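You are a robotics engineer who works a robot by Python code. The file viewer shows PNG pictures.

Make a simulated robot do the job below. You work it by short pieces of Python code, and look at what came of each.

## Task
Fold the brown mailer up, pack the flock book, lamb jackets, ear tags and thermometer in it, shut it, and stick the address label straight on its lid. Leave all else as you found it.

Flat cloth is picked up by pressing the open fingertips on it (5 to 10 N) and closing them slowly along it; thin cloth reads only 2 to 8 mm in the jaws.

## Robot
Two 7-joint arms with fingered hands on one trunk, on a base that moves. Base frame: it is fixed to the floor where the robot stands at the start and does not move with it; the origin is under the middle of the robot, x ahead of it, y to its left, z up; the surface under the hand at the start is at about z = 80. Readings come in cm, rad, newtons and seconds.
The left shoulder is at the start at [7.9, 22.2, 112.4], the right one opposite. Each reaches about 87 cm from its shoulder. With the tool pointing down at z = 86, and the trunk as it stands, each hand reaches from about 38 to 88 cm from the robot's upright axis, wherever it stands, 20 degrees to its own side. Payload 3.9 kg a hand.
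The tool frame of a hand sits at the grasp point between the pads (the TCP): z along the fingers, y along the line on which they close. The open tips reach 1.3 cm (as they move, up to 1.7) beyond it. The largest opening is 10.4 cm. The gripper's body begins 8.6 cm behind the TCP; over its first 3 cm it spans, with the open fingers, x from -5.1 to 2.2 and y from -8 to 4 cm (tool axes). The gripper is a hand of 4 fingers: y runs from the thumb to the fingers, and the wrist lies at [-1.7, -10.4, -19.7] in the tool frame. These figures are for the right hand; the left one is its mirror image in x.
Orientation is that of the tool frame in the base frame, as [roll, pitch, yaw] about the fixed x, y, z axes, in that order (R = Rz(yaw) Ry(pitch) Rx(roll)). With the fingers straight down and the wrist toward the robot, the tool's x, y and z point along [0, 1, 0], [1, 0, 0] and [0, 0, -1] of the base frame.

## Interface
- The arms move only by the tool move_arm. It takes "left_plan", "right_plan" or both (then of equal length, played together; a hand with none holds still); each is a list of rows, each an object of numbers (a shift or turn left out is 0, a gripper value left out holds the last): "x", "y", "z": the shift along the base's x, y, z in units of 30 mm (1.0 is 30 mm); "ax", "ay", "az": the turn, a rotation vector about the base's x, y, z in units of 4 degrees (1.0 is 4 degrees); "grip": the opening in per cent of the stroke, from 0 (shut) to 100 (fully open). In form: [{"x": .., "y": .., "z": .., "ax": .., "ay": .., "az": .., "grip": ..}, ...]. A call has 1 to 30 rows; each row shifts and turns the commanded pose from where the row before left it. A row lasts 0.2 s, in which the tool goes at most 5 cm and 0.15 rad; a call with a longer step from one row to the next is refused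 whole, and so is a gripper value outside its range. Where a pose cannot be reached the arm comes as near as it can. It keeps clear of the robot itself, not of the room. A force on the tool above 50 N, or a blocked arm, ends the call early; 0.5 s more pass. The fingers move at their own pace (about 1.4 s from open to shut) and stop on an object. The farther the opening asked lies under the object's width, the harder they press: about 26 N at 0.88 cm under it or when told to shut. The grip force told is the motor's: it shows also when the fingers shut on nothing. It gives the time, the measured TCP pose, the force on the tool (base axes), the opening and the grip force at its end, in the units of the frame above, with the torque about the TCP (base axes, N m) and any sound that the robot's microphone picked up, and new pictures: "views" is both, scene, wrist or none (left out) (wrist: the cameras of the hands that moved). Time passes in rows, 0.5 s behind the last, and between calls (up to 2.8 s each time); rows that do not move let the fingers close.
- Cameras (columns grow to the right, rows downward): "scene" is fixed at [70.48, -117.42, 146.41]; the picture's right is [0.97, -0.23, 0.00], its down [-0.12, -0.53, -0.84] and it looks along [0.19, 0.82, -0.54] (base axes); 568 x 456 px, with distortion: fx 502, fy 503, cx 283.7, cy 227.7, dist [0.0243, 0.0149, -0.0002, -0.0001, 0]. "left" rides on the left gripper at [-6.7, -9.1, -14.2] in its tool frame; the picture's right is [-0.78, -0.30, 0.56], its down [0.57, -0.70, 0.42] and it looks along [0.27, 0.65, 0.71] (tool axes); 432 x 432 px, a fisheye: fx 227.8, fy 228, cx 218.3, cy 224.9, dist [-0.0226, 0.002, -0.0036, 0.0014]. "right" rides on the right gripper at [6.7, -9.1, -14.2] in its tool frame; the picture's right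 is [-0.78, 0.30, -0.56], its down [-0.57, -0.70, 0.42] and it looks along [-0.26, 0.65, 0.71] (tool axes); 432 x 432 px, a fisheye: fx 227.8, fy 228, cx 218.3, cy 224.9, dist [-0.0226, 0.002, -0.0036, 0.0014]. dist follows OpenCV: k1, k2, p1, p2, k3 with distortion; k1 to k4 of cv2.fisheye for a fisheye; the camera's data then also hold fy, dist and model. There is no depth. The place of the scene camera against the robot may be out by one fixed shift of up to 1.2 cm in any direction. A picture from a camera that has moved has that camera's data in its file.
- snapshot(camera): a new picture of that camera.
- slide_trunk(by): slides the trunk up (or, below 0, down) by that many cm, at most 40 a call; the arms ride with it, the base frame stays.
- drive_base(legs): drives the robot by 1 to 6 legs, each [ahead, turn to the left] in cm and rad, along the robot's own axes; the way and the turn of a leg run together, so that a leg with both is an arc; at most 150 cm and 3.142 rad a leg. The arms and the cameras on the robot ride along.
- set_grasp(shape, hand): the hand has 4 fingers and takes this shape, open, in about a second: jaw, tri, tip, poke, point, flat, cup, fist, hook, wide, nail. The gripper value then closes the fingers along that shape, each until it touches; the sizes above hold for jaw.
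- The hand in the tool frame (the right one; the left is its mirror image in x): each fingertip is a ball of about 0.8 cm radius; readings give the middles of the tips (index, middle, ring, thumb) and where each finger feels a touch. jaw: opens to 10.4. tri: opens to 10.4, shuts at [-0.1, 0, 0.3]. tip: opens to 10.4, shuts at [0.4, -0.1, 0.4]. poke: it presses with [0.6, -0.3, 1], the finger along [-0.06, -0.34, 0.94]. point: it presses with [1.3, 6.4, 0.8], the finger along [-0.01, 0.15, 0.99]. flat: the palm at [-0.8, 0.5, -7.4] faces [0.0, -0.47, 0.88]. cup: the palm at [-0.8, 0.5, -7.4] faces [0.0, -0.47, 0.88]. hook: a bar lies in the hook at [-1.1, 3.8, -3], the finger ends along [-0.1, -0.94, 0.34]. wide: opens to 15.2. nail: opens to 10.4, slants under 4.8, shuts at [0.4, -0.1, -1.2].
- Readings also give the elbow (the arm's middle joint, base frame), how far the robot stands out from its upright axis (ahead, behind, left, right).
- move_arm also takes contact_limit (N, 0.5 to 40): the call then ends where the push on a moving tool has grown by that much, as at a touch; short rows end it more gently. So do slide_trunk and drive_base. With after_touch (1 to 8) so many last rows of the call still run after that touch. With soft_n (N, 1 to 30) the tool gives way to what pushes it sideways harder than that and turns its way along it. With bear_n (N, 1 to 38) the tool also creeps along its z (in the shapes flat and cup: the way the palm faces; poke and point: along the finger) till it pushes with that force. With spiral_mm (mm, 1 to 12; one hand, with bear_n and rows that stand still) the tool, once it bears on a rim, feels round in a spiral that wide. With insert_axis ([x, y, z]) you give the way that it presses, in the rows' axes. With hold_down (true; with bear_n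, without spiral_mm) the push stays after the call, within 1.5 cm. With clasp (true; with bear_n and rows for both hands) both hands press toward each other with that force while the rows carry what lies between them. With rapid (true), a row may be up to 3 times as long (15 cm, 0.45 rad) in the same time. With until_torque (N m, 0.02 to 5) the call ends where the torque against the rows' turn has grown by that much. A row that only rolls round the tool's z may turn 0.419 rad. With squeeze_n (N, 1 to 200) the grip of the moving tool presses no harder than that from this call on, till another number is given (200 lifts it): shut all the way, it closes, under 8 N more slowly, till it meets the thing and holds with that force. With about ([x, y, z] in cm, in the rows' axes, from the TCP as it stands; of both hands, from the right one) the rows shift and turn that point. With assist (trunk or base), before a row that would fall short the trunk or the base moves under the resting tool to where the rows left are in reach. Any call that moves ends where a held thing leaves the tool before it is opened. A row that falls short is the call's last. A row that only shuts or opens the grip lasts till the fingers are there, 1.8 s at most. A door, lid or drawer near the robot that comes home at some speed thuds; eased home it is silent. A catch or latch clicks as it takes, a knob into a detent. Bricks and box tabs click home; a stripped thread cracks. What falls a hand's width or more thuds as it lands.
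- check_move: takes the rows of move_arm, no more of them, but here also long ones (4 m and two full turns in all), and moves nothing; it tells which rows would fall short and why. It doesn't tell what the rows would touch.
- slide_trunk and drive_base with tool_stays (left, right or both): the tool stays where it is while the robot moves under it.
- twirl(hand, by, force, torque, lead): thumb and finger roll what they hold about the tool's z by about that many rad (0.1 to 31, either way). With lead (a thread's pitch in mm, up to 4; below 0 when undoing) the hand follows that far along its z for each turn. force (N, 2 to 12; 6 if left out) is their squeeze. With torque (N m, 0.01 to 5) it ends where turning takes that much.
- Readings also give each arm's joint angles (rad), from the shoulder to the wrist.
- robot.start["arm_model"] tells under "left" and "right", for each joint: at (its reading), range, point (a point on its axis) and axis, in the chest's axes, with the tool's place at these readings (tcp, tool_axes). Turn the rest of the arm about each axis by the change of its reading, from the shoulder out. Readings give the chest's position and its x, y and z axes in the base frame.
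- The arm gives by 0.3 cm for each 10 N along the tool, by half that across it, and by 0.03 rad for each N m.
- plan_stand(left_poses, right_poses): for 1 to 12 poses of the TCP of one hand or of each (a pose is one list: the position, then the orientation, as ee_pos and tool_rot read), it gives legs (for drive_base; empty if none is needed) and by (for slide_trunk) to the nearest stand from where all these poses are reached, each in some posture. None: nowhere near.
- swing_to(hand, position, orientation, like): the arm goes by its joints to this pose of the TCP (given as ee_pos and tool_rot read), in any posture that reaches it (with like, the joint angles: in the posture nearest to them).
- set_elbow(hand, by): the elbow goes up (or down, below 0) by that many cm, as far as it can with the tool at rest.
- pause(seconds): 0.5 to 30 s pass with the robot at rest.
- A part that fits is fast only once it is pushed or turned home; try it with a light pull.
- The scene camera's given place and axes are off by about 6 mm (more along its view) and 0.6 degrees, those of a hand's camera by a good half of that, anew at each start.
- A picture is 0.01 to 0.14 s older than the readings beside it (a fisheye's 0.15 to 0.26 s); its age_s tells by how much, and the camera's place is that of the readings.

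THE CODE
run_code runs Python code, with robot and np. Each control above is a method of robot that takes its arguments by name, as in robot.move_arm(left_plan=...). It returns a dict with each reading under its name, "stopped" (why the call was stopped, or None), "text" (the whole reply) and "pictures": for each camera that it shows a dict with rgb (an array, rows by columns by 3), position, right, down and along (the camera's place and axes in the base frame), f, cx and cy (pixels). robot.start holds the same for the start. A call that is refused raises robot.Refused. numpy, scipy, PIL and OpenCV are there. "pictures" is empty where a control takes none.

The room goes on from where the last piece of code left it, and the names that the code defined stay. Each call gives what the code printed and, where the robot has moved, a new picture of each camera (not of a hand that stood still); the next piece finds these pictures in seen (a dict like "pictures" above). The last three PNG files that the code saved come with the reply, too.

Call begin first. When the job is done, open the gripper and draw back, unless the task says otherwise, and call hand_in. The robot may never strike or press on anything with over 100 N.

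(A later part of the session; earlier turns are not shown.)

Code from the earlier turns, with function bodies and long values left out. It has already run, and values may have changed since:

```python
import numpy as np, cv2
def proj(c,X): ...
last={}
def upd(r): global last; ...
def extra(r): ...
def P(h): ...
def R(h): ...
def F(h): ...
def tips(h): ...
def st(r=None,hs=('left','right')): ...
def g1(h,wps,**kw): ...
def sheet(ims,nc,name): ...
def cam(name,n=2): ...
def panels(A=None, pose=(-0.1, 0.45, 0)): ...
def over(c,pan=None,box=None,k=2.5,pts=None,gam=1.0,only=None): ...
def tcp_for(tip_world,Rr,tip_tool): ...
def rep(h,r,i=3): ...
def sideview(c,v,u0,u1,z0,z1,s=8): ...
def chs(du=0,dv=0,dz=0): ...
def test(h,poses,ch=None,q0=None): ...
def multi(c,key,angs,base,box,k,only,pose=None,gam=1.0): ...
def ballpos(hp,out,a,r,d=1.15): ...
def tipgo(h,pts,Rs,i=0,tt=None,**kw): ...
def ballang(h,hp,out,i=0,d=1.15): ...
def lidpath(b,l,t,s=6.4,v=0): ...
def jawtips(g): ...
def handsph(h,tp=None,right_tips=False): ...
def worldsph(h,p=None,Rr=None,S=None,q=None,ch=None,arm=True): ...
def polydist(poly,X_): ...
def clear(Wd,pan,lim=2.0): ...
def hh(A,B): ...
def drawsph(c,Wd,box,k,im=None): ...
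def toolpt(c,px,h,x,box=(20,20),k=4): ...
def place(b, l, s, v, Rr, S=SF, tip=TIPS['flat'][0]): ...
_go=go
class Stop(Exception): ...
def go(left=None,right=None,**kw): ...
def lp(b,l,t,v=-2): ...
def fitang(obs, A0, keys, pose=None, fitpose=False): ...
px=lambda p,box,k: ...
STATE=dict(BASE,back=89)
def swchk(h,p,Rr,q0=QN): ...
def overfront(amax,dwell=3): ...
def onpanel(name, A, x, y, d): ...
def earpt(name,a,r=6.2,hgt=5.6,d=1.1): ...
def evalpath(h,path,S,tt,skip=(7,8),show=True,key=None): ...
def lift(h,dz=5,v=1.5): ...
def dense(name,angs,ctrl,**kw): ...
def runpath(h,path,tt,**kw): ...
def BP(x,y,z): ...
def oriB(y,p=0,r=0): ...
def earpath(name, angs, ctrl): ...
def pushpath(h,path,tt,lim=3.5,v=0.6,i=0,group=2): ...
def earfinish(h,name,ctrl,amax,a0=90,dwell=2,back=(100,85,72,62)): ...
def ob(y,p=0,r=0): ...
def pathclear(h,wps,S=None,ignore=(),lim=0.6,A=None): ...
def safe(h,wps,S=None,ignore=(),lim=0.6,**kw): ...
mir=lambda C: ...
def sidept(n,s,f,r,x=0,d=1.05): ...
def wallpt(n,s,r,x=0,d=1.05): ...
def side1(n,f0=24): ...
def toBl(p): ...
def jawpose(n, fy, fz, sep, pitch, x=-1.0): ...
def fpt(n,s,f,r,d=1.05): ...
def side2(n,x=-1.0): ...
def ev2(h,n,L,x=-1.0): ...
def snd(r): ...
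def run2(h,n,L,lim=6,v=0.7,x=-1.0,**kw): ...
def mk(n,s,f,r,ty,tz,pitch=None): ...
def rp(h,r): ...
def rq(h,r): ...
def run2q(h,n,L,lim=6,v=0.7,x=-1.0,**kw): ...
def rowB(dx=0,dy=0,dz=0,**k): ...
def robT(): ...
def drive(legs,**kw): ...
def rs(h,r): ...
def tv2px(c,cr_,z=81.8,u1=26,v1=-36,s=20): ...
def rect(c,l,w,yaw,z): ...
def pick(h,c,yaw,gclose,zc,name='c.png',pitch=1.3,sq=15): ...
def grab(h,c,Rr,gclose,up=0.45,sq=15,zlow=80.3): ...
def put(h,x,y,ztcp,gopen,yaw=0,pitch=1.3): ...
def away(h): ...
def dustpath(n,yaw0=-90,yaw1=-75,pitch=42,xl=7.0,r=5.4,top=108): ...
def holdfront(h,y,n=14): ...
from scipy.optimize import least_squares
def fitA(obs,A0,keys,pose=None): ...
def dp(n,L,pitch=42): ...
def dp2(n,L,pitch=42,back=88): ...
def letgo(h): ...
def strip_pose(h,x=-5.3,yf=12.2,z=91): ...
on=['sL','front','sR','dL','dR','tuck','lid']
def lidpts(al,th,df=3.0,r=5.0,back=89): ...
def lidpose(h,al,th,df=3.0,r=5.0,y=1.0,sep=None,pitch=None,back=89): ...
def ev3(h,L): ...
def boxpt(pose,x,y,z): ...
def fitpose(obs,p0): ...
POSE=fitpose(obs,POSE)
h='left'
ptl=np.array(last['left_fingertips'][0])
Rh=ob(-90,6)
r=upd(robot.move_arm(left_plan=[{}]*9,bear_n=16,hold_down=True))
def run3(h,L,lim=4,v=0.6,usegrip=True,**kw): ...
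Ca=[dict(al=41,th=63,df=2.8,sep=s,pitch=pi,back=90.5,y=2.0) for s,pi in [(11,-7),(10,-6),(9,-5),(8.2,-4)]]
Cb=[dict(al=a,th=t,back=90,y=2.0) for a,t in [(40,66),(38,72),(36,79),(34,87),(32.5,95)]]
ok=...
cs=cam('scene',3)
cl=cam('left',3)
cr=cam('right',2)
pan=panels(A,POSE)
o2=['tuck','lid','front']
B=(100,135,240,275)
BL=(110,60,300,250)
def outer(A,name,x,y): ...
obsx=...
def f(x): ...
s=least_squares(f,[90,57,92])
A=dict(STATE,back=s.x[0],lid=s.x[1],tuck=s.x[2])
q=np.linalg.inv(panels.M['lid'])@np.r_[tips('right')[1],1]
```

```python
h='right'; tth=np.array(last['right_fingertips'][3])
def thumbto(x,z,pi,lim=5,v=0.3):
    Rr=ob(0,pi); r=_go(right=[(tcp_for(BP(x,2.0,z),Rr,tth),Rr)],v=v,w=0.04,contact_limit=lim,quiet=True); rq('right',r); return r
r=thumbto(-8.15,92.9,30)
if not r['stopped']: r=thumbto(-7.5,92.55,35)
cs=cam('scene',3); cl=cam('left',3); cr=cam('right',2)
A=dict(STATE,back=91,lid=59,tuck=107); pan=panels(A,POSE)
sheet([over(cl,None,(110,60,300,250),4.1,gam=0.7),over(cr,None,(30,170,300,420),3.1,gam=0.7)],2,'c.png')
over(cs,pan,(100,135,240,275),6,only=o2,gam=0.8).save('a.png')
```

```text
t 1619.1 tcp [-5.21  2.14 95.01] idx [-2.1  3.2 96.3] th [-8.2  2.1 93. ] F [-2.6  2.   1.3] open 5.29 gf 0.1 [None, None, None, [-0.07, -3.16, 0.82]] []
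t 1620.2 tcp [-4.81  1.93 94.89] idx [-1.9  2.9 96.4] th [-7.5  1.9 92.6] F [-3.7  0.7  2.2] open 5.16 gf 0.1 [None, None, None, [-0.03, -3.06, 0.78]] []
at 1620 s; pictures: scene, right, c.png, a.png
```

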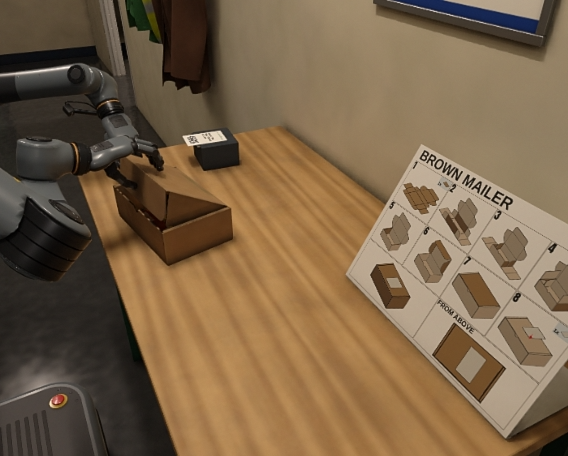

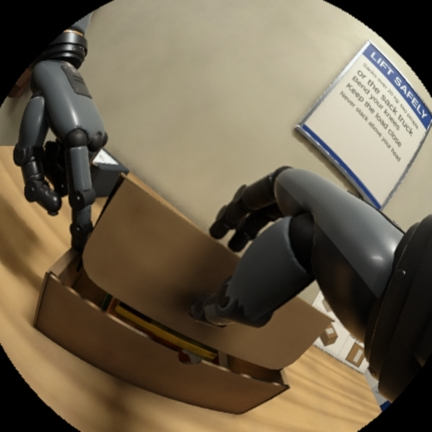

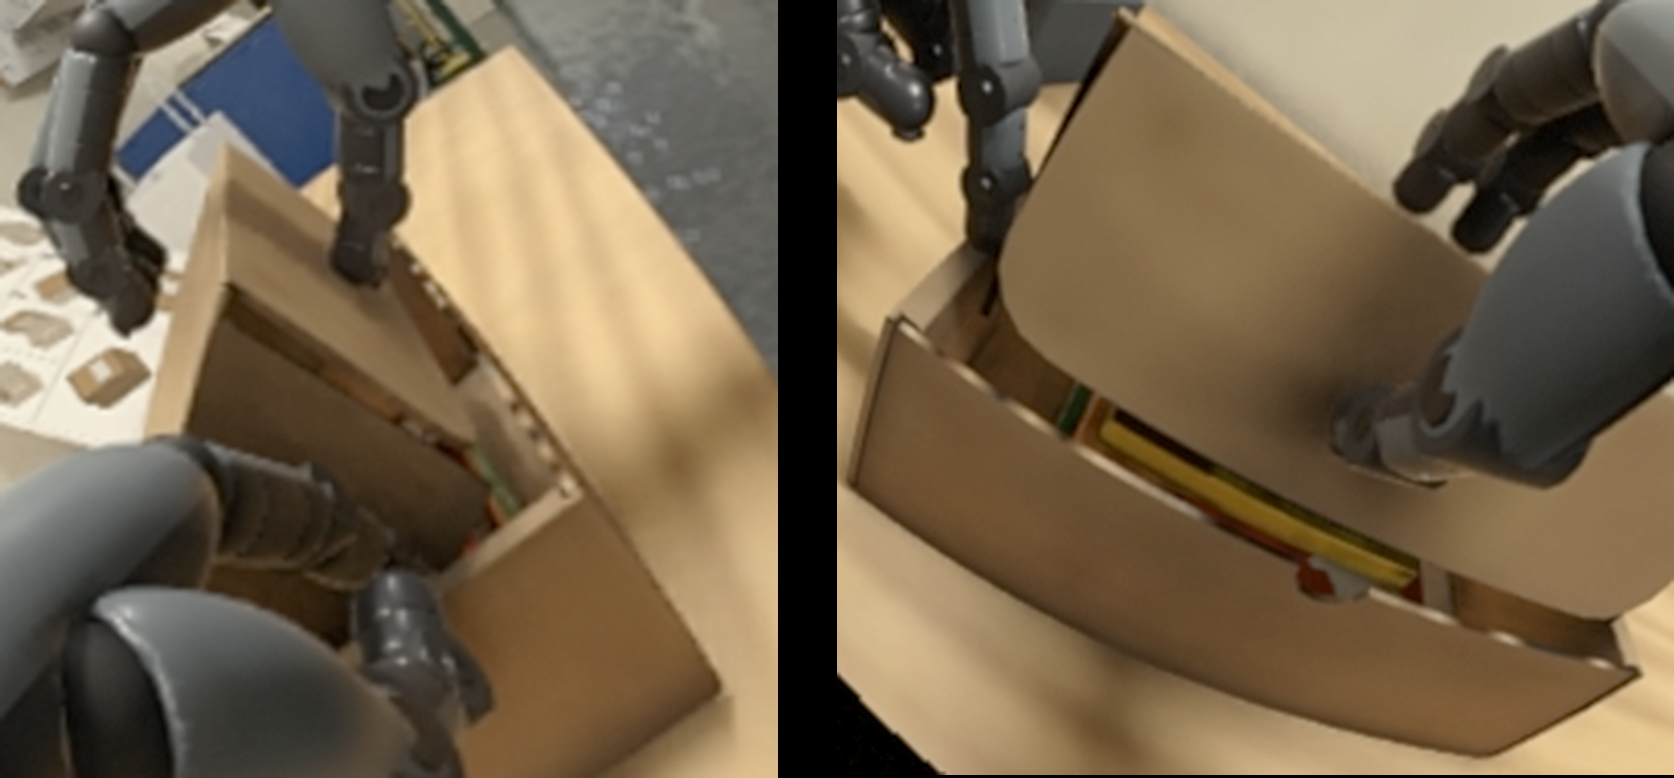

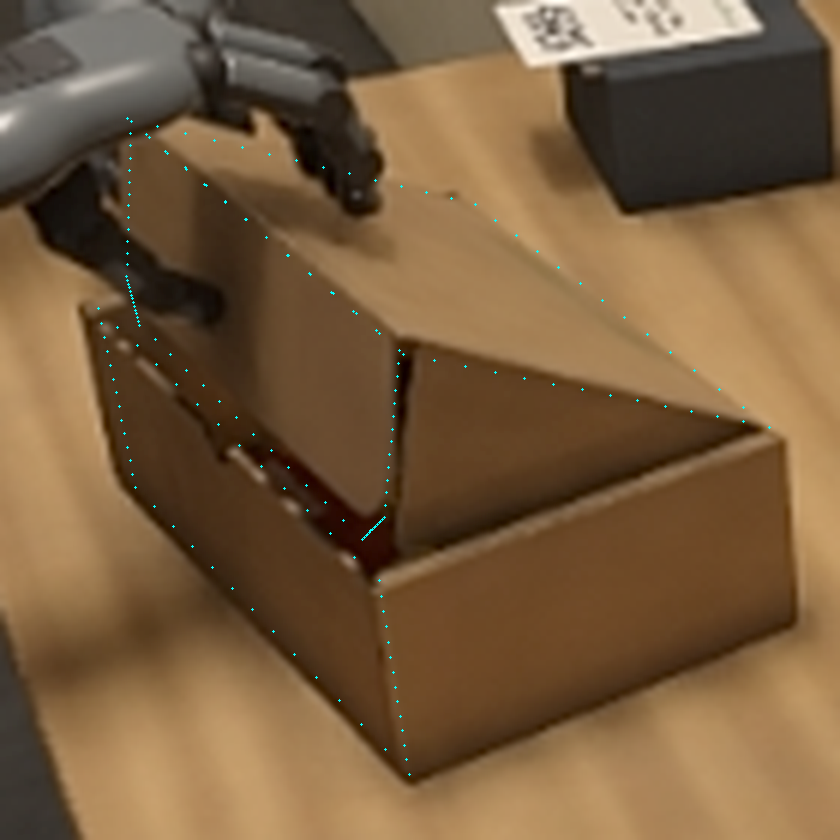

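```python
print(last['time'], toBl(P('right')), toBl(P('left')))
print([toBl(t).round(1) for t in tips('right')],[toBl(t).round(1) for t in tips('left')])
cs=cam('scene'); cr=cam('right'); cl=cam('left')
print(type(cs), cs.keys() if isinstance(cs,dict) else None)
from PIL import Image
def save(c,name,k=2,box=None,gam=1.0):
    im=np.asarray(c['rgb']).astype(float)
    im=(255*(np.clip(im,0,255)/255)**gam).astype(np.uint8)
    im=Image.fromarray(im)
    if box: im=im.crop(box)
    im=im.resize((int(im.width*k),int(im.height*k)),Image.BICUBIC); im.save(name); return im
save(cs,'a.png',2); save(cr,'b.png',2,gam=0.8); save(cl,'c.png',2,gam=0.8)
print(on,o2)
```

```text
1620.2 [-4.81  1.93 94.89] [-2.81 18.62 88.2 ]
[array([-1.9,  2.9, 96.4]), array([-2. ,  0.8, 96.5]), array([-2.3, -1.3, 96.6]), array([-7.5,  1.9, 92.6])] [array([-4.1, 12.4, 89.1]), array([-1.7, 20.1, 93.6]), array([ 0.2, 20.5, 94.1]), array([-4.7, 16. , 91.1])]
<class 'dict'> dict_keys(['position', 'right', 'down', 'along', 'f', 'cx', 'cy', 'fy', 'dist', 'model', 'age_s', 'rgb', 'h'])
['sL', 'front', 'sR', 'dL', 'dR', 'tuck', 'lid'] ['tuck', 'lid', 'front']
at 1620 s; pictures: a.png, b.png, c.png
```

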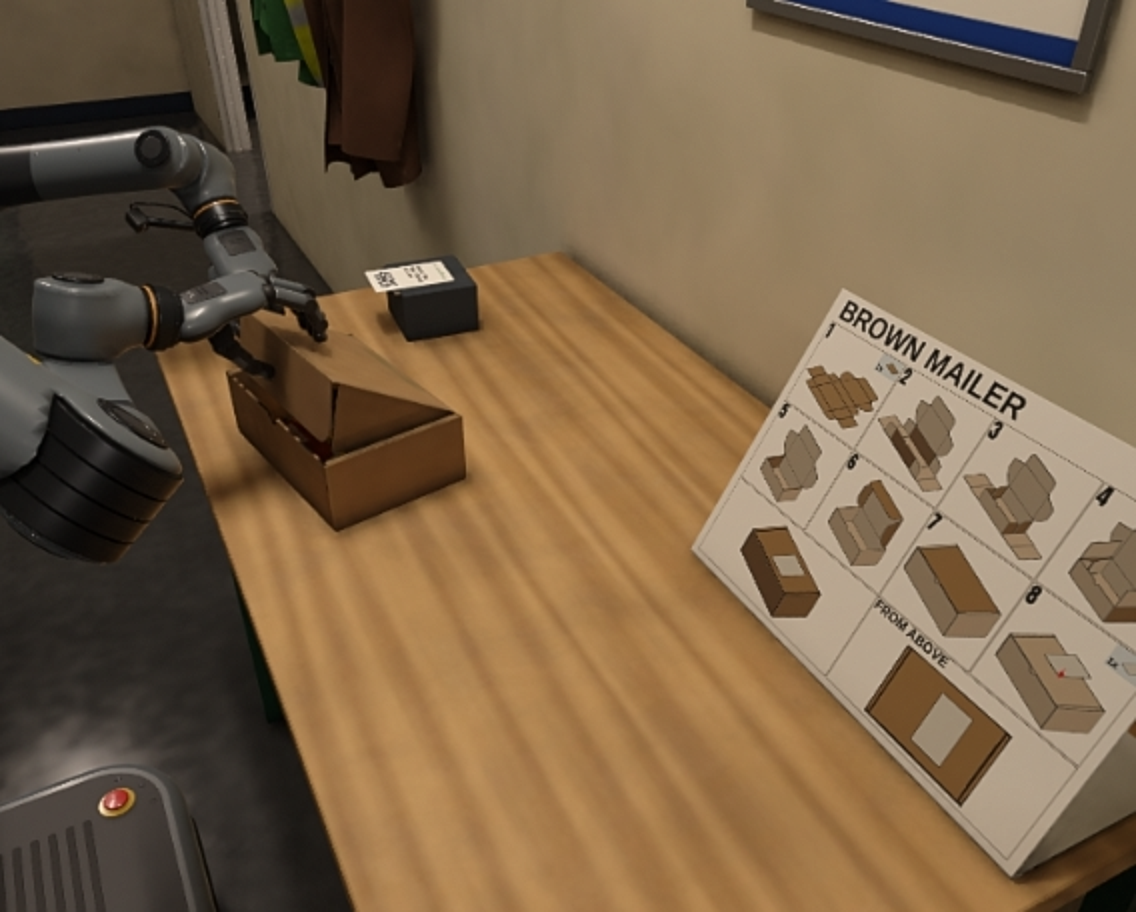

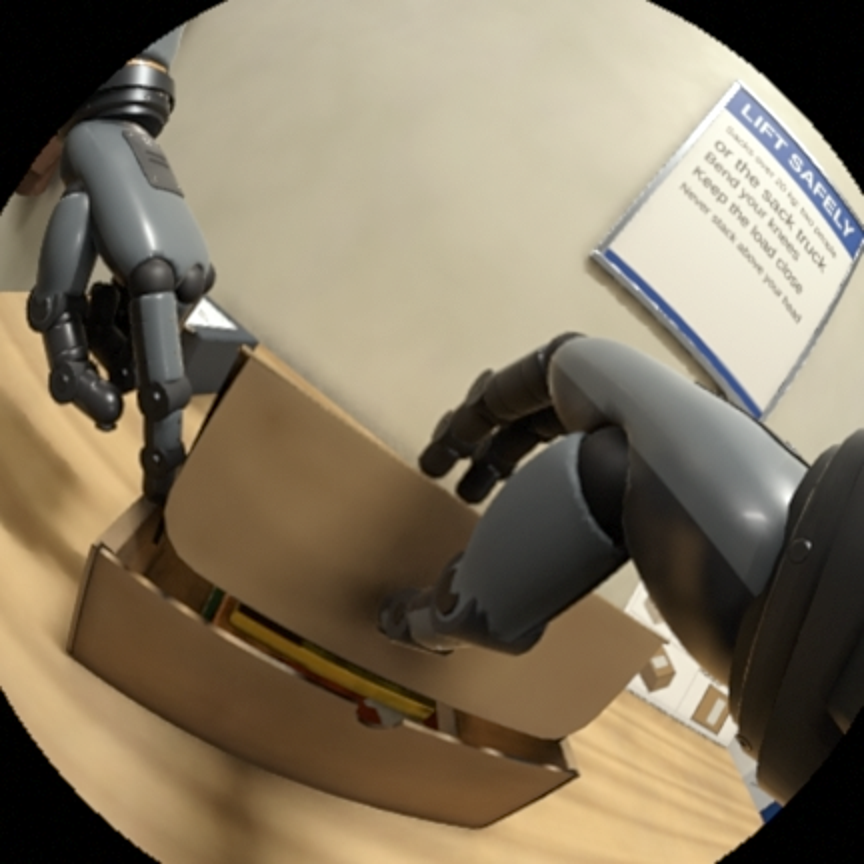

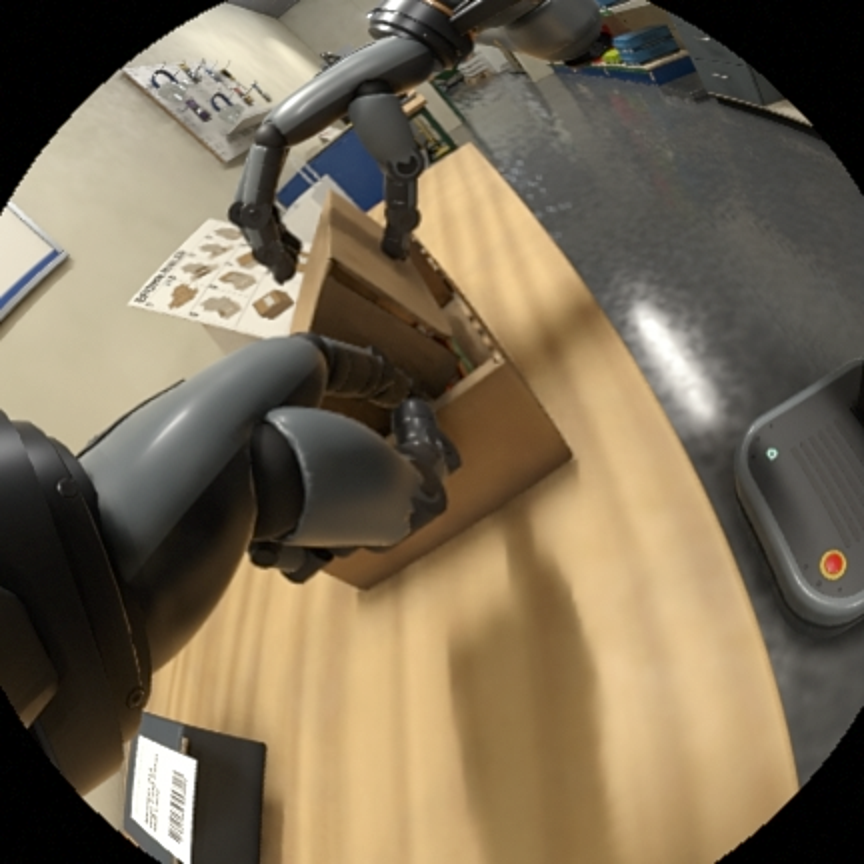

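```python
r=thumbto(-7.7,91.5,32,lim=5,v=0.6)
cs=cam('scene'); cr=cam('right'); cl=cam('left')
save(cs,'a.png',4,box=(90,120,270,280),gam=0.8); save(cr,'b.png',3,box=(20,150,340,430),gam=0.8); save(cl,'c.png',4,box=(120,70,310,300),gam=0.8)
```

```text
t 1621.2 tcp [-4.61  1.96 93.67] idx [-1.6  2.9 95.1] th [-7.5  1.8 91.5] F [-4.2  2.6  2.1] open 5.27 gf 0.0 [None, None, None, [-0.02, -3.04, 0.7]] []
at 1621 s; pictures: scene, right, left, a.png, b.png, c.png
```

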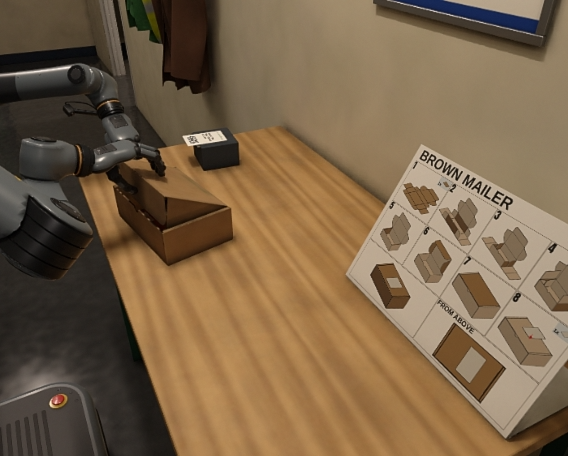

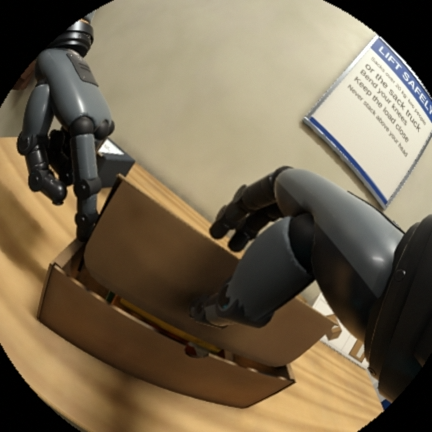

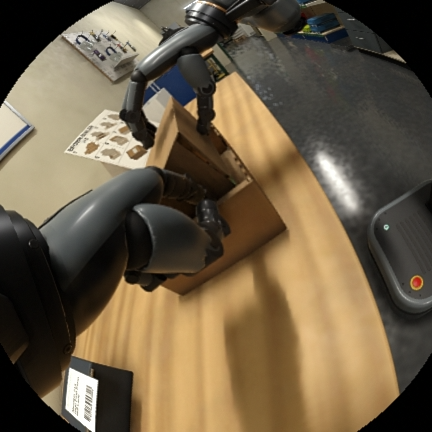

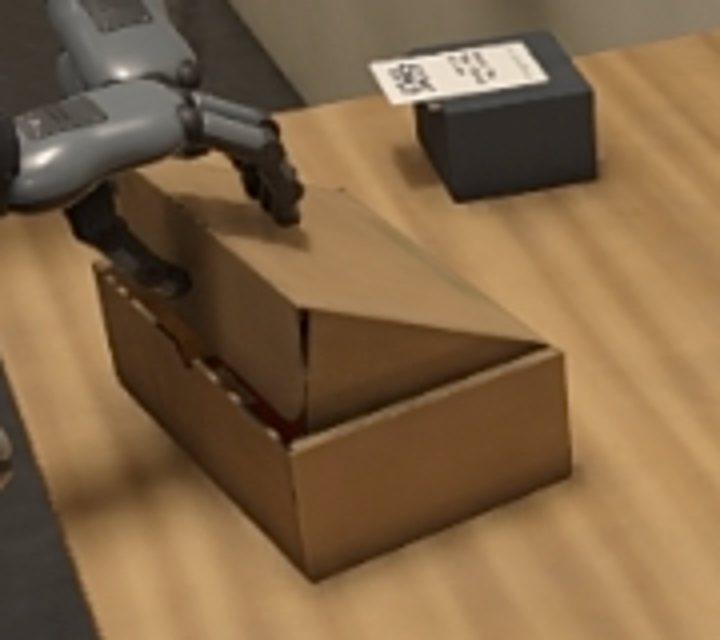

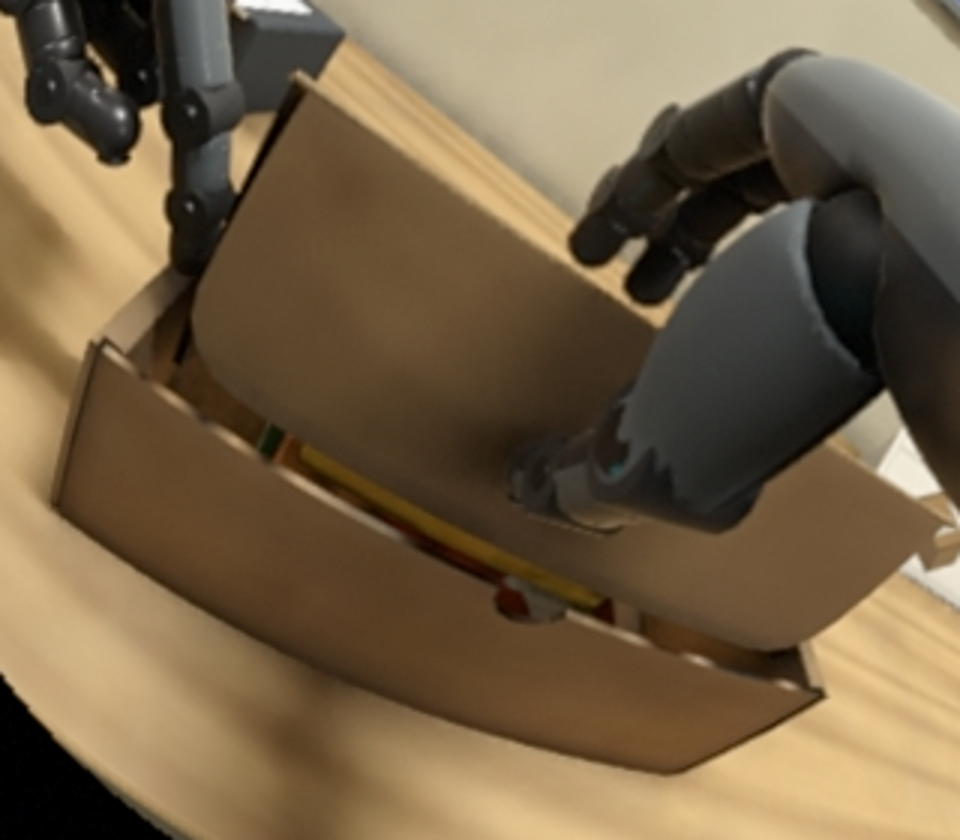

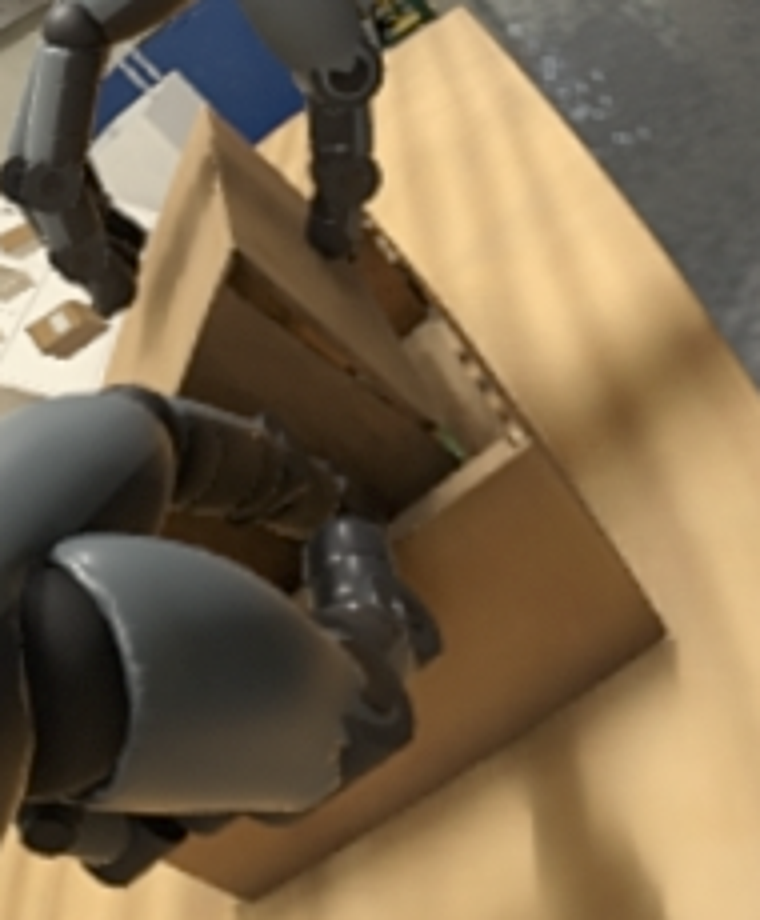

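```python
Rr=ob(0,29); r=_go(right=[(tcp_for(BP(-8.1,1.85,90.3),Rr,tth),Rr)],v=0.6,w=0.04,contact_limit=5,quiet=True); rq('right',r)
def look():
    global cs,cr,cl
    cs=cam('scene'); cr=cam('right'); cl=cam('left')
    save(cs,'a.png',4,box=(90,120,270,280),gam=0.8); save(cr,'b.png',3,box=(20,150,340,430),gam=0.8); save(cl,'c.png',4,box=(120,70,310,300),gam=0.8)
look()
```

```text
t 1622.2 tcp [-4.86  1.71 92.37] idx [-1.8  2.7 93.6] th [-7.8  1.5 90.5] F [-2.4  1.1  1.9] open 5.28 gf 0.1 [[0.97, 2.87, 0.81], [-1.03, 2.64, 0.7], None, [-0.11, -2.88, 0.78]] []
at 1622 s; pictures: scene, right, a.png, b.png, c.png
```

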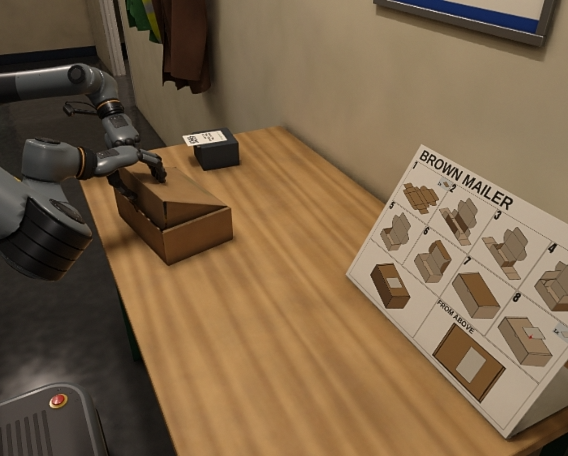

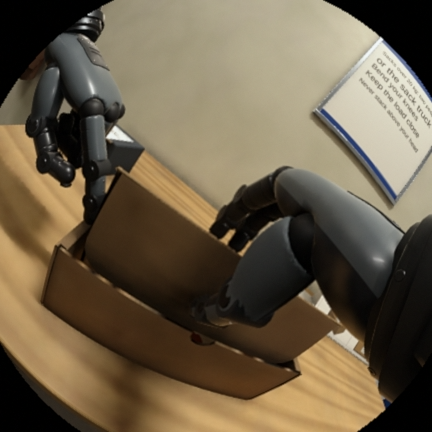

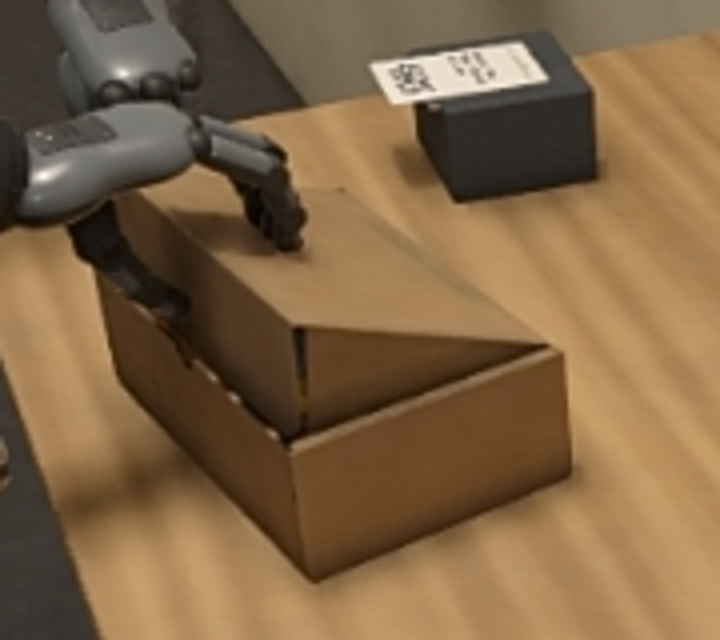

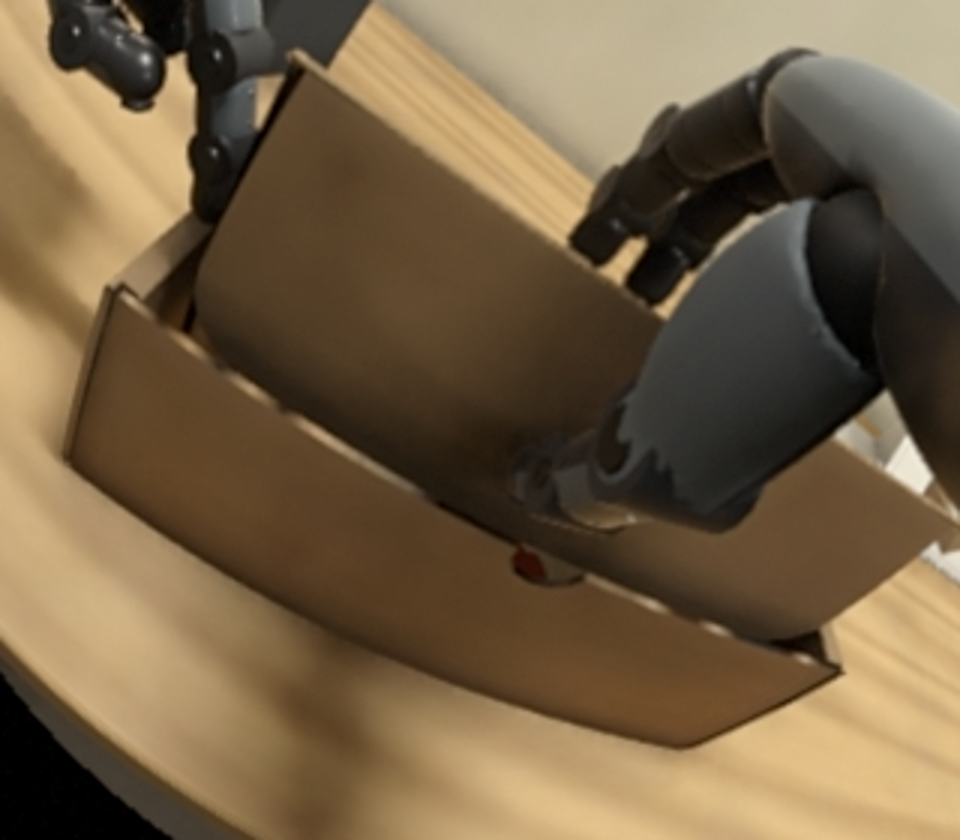

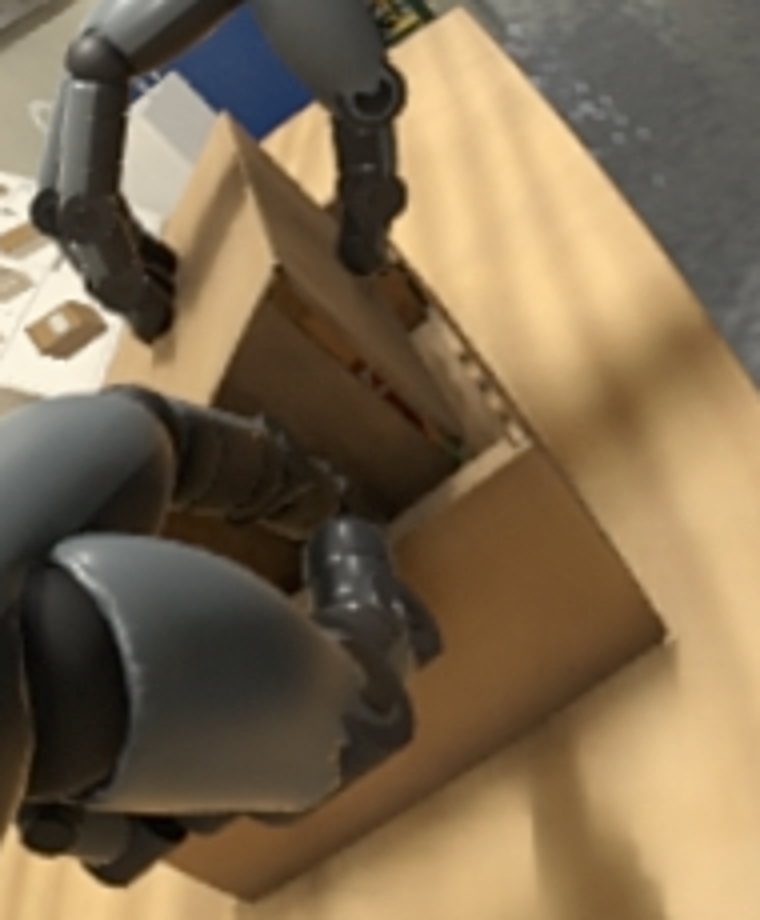

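```python
tix=R('right').T@(tips('right')[0]-P('right')); print(tix)
def fingto(ang,pi,rad=11.2,y=2.7,lim=5,v=0.6,**kw):
    Rr=ob(0,pi); x=8.1-rad*np.cos(np.radians(ang)); z=88.4+rad*np.sin(np.radians(ang))
    r=_go(right=[(tcp_for(BP(x,y,z),Rr,tix),Rr)],v=v,w=0.06,contact_limit=lim,quiet=True,**kw); rq('right',r); return r
r=fingto(24.5,23)
if not r['stopped'] or 'held' in r['stopped']: r=fingto(21,16)
print(F('left'))
look()
```

```text
[1.01 3.29 0.44]
t 1623.1 tcp [-5.23  1.69 92.15] idx [-1.9  2.7 93.1] th [-8.4  1.6 90.4] F [-2.6  1.2  2.5] open 5.43 gf 3.9 [[1.04, 3.0, 0.9], [-1.08, 3.25, 1.14], None, [-0.06, -2.95, 0.65]] []
t 1624.2 tcp [-5.44  1.5  91.98] idx [-2.2  2.4 92.5] th [-8.5  1.6 90.8] F [2.3 0.8 1.1] open 5.07 gf 0.6 [[1.02, 2.9, 0.89], [-1.44, 3.41, 1.35], None, None] []
[-0.03  0.73 16.6 ]
at 1624 s; pictures: scene, right, a.png, b.png, c.png
```

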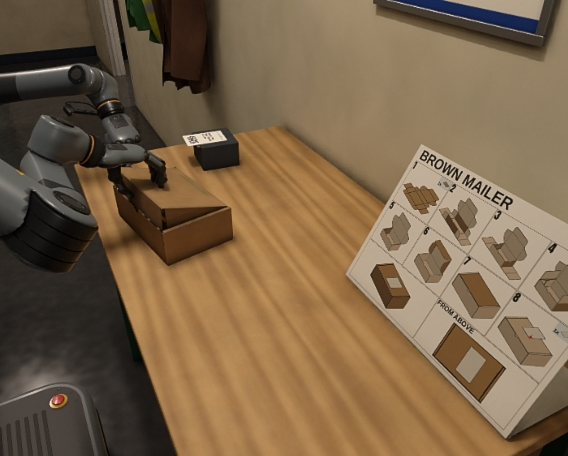

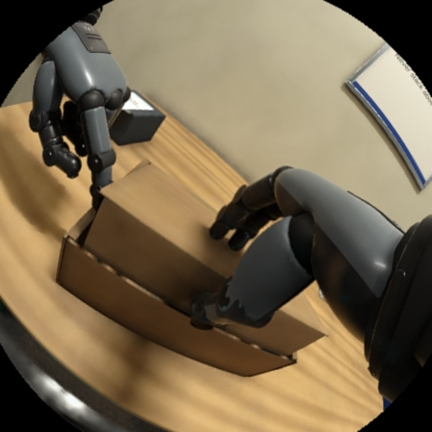

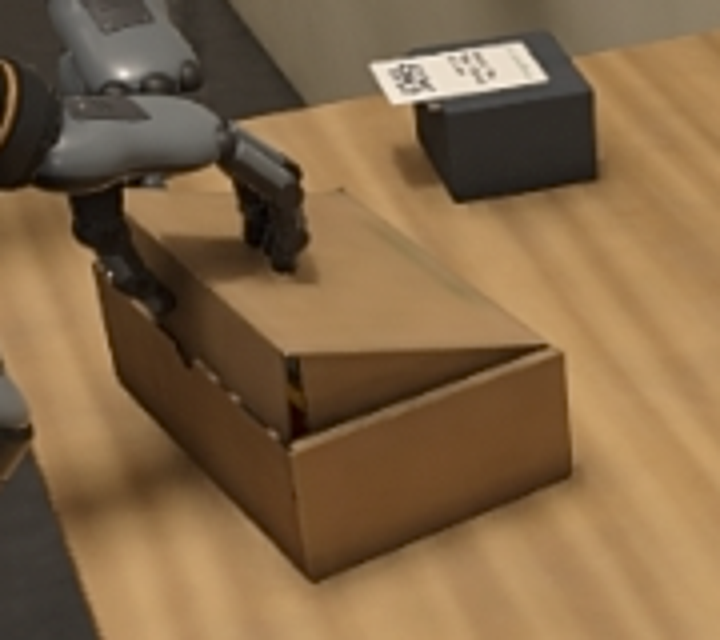

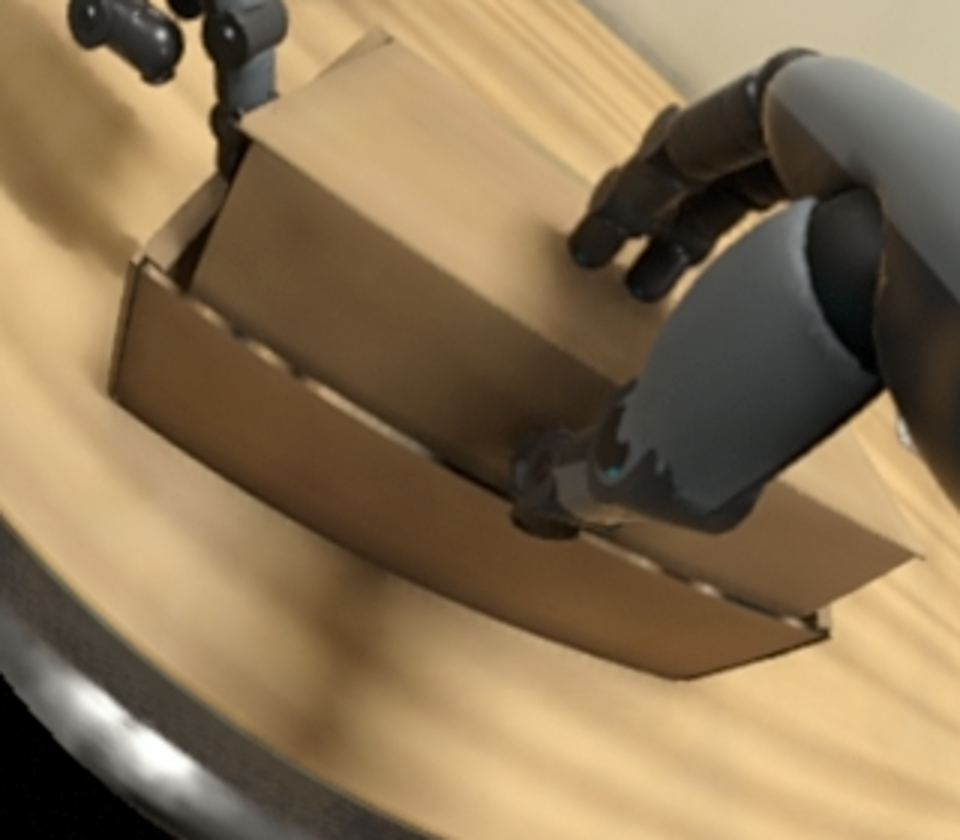

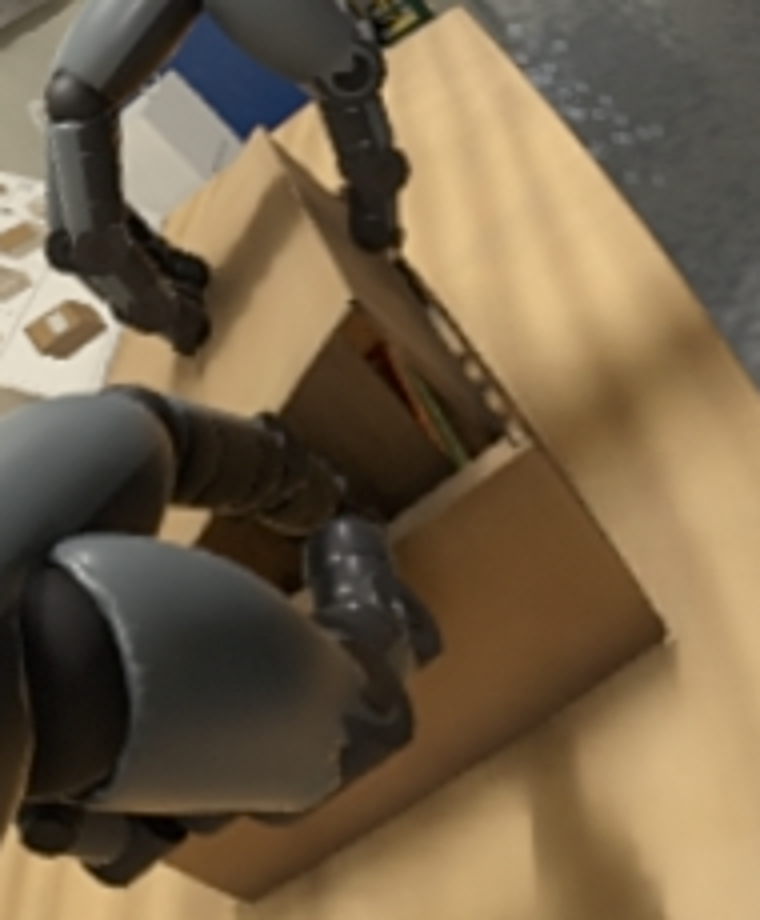

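```python
lift('left',1.2,v=0.8); rq('left',last if False else {'time':last['time'],'text':'','stopped':None}) if False else None
print(toBl(tips('left')[0]),F('left'),F('right'))
d=BP(0,1,0)-BP(0,0,0)
r=_go(left=[(P('left')+2*d+[0,0,1.5],None),(P('left')+5*d+[0,0,7],None)],v=1.5,quiet=True); rq('left',r); rq('right',r)
look()
```

```text
[-4.   12.38 89.94] [-0.93  0.43  0.8 ] [ 1.19 -0.6   0.9 ]
t 1627.9 tcp [-2.86 23.53 96.04] idx [-4.2 17.3 96.9] th [-4.8 20.8 98.9] F [0.7 0.4 0.2] open 9.59 gf 0.0 None []
t 1627.9 tcp [-5.28  1.56 91.98] idx [-1.9  2.5 92.5] th [-8.5  1.6 90.8] F [-0.9  0.2  0.2] open 5.23 gf 0.1 None []
at 1628 s; pictures: scene, left, a.png, b.png, c.png
```

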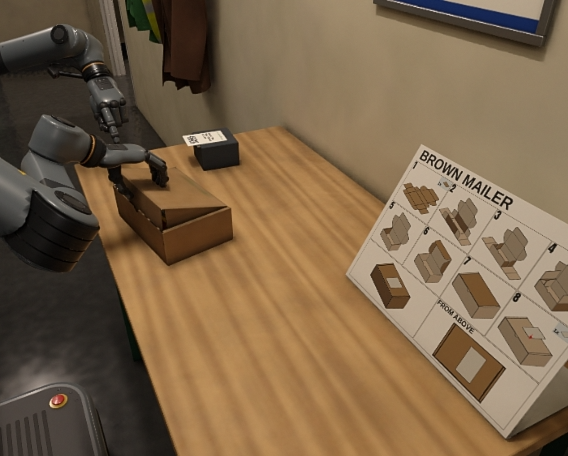

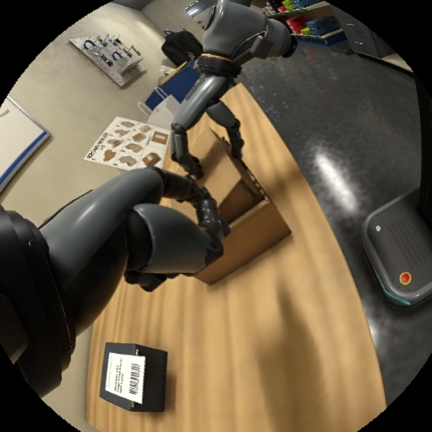

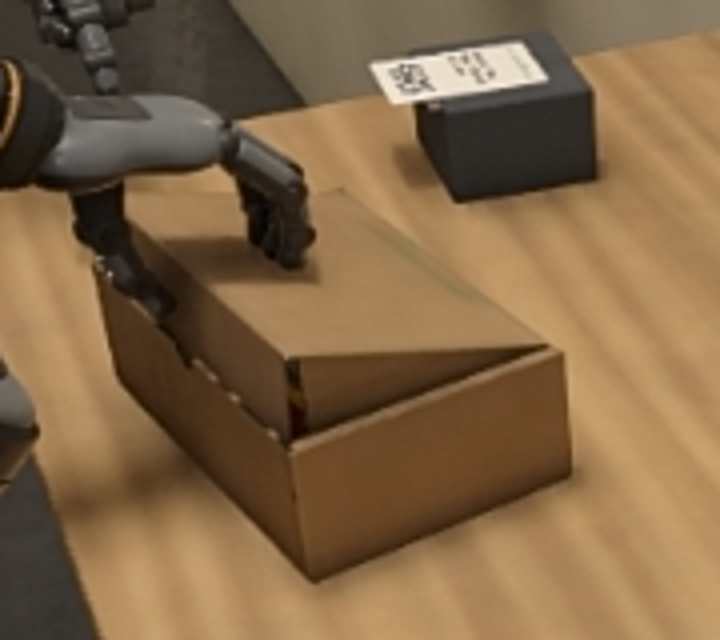

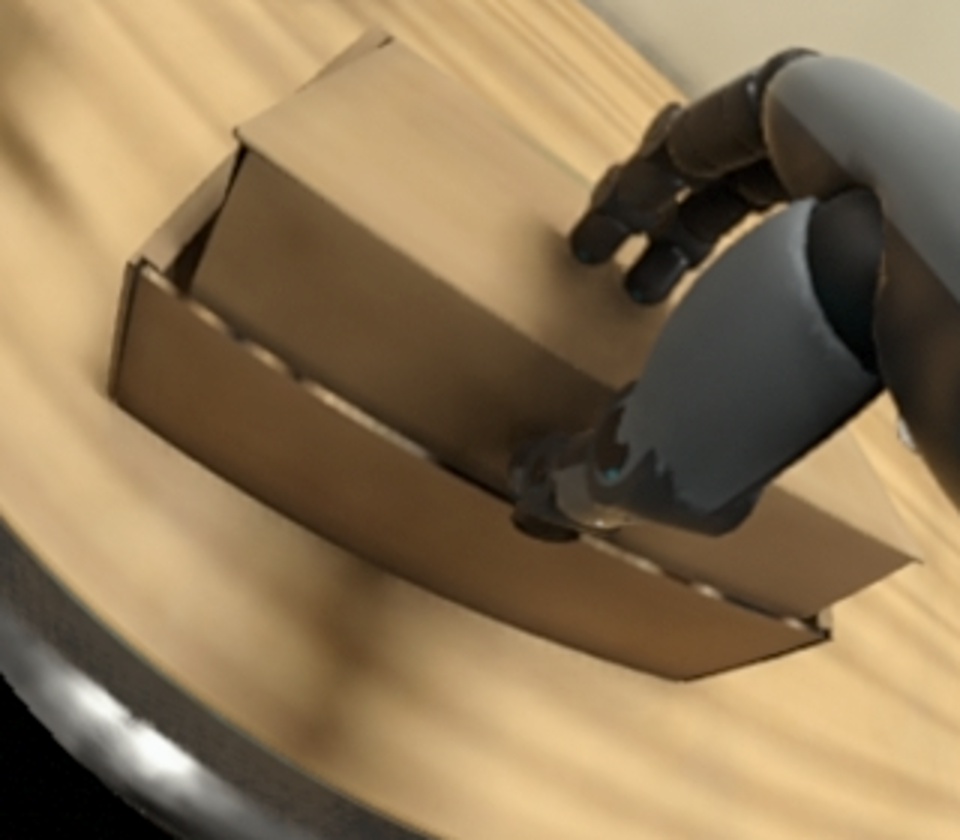

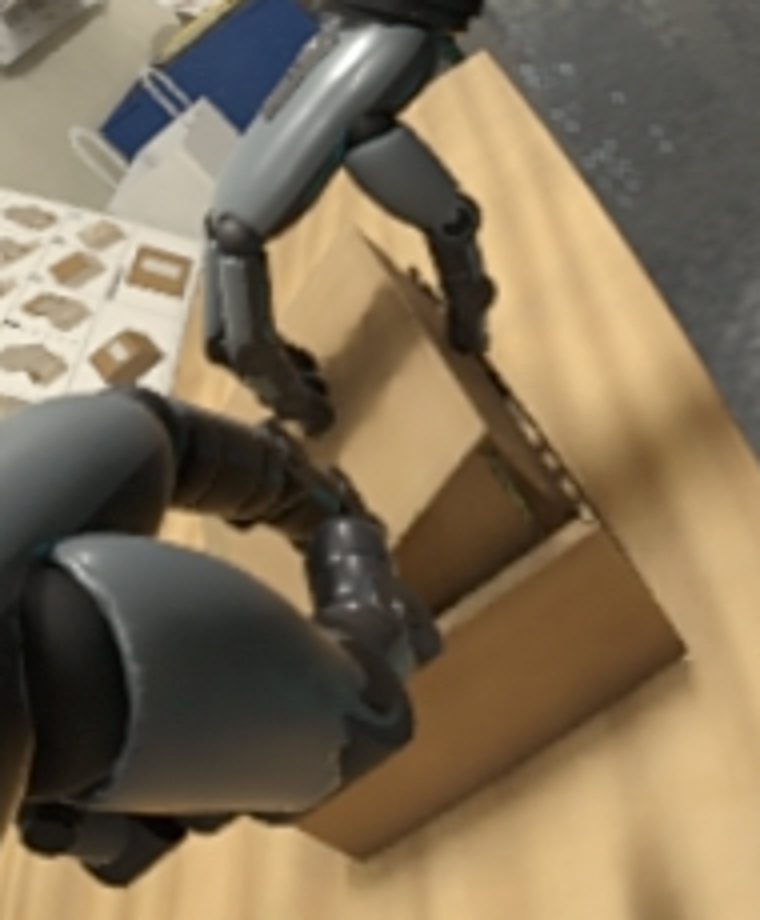

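```python
tix=R('right').T@(tips('right')[0]-P('right')); print(tix)
r=fingto(25,12,rad=11.5,y=2.3,v=1.0)
r=fingto(23,8,rad=13.6,y=2.2,v=1.0)
for a in (17,13,9.5):
    r=fingto(a,5,rad=13.6,y=2.2,v=0.8,lim=5)
    if r['stopped'] and 'held' not in r['stopped']: break
look()
```

```text
[0.98 3.4  0.37]
t 1629.4 tcp [-5.76  1.41 93.06] idx [-2.4  2.4 93.4] th [-9.1  1.4 92.1] F [0.2 0.2 0.1] open 5.15 gf 0.0 None []
t 1630.7 tcp [-8.06  1.15 93.45] idx [-4.6  2.1 93.6] th [-11.4   1.2  92.7] F [-1.1  0.9  0.4] open 5.15 gf 0.0 None []
t 1631.6 tcp [-8.37  1.3  92.58] idx [-5.   2.3 92.5] th [-11.8   1.3  92. ] F [-0.  -0.1  1.4] open 5.18 gf 0.2 [None, [-0.99, 3.23, 1.33], None, None] []
t 1632.4 tcp [-8.52  1.16 91.54] idx [-5.1  2.1 91.5] th [-11.9   1.2  91. ] F [0.6 0.7 2.2] open 5.21 gf 0.0 [None, [-1.16, 3.29, 1.33], None, None] []
t 1633.3 tcp [-8.63  1.16 90.87] idx [-5.2  2.1 90.8] th [-12.    1.2  90.3] F [ 0.2 -1.   2.4] open 5.21 gf 0.0 [None, [-1.14, 3.38, 1.33], None, None] []
at 1633 s; pictures: scene, right, a.png, b.png, c.png
```

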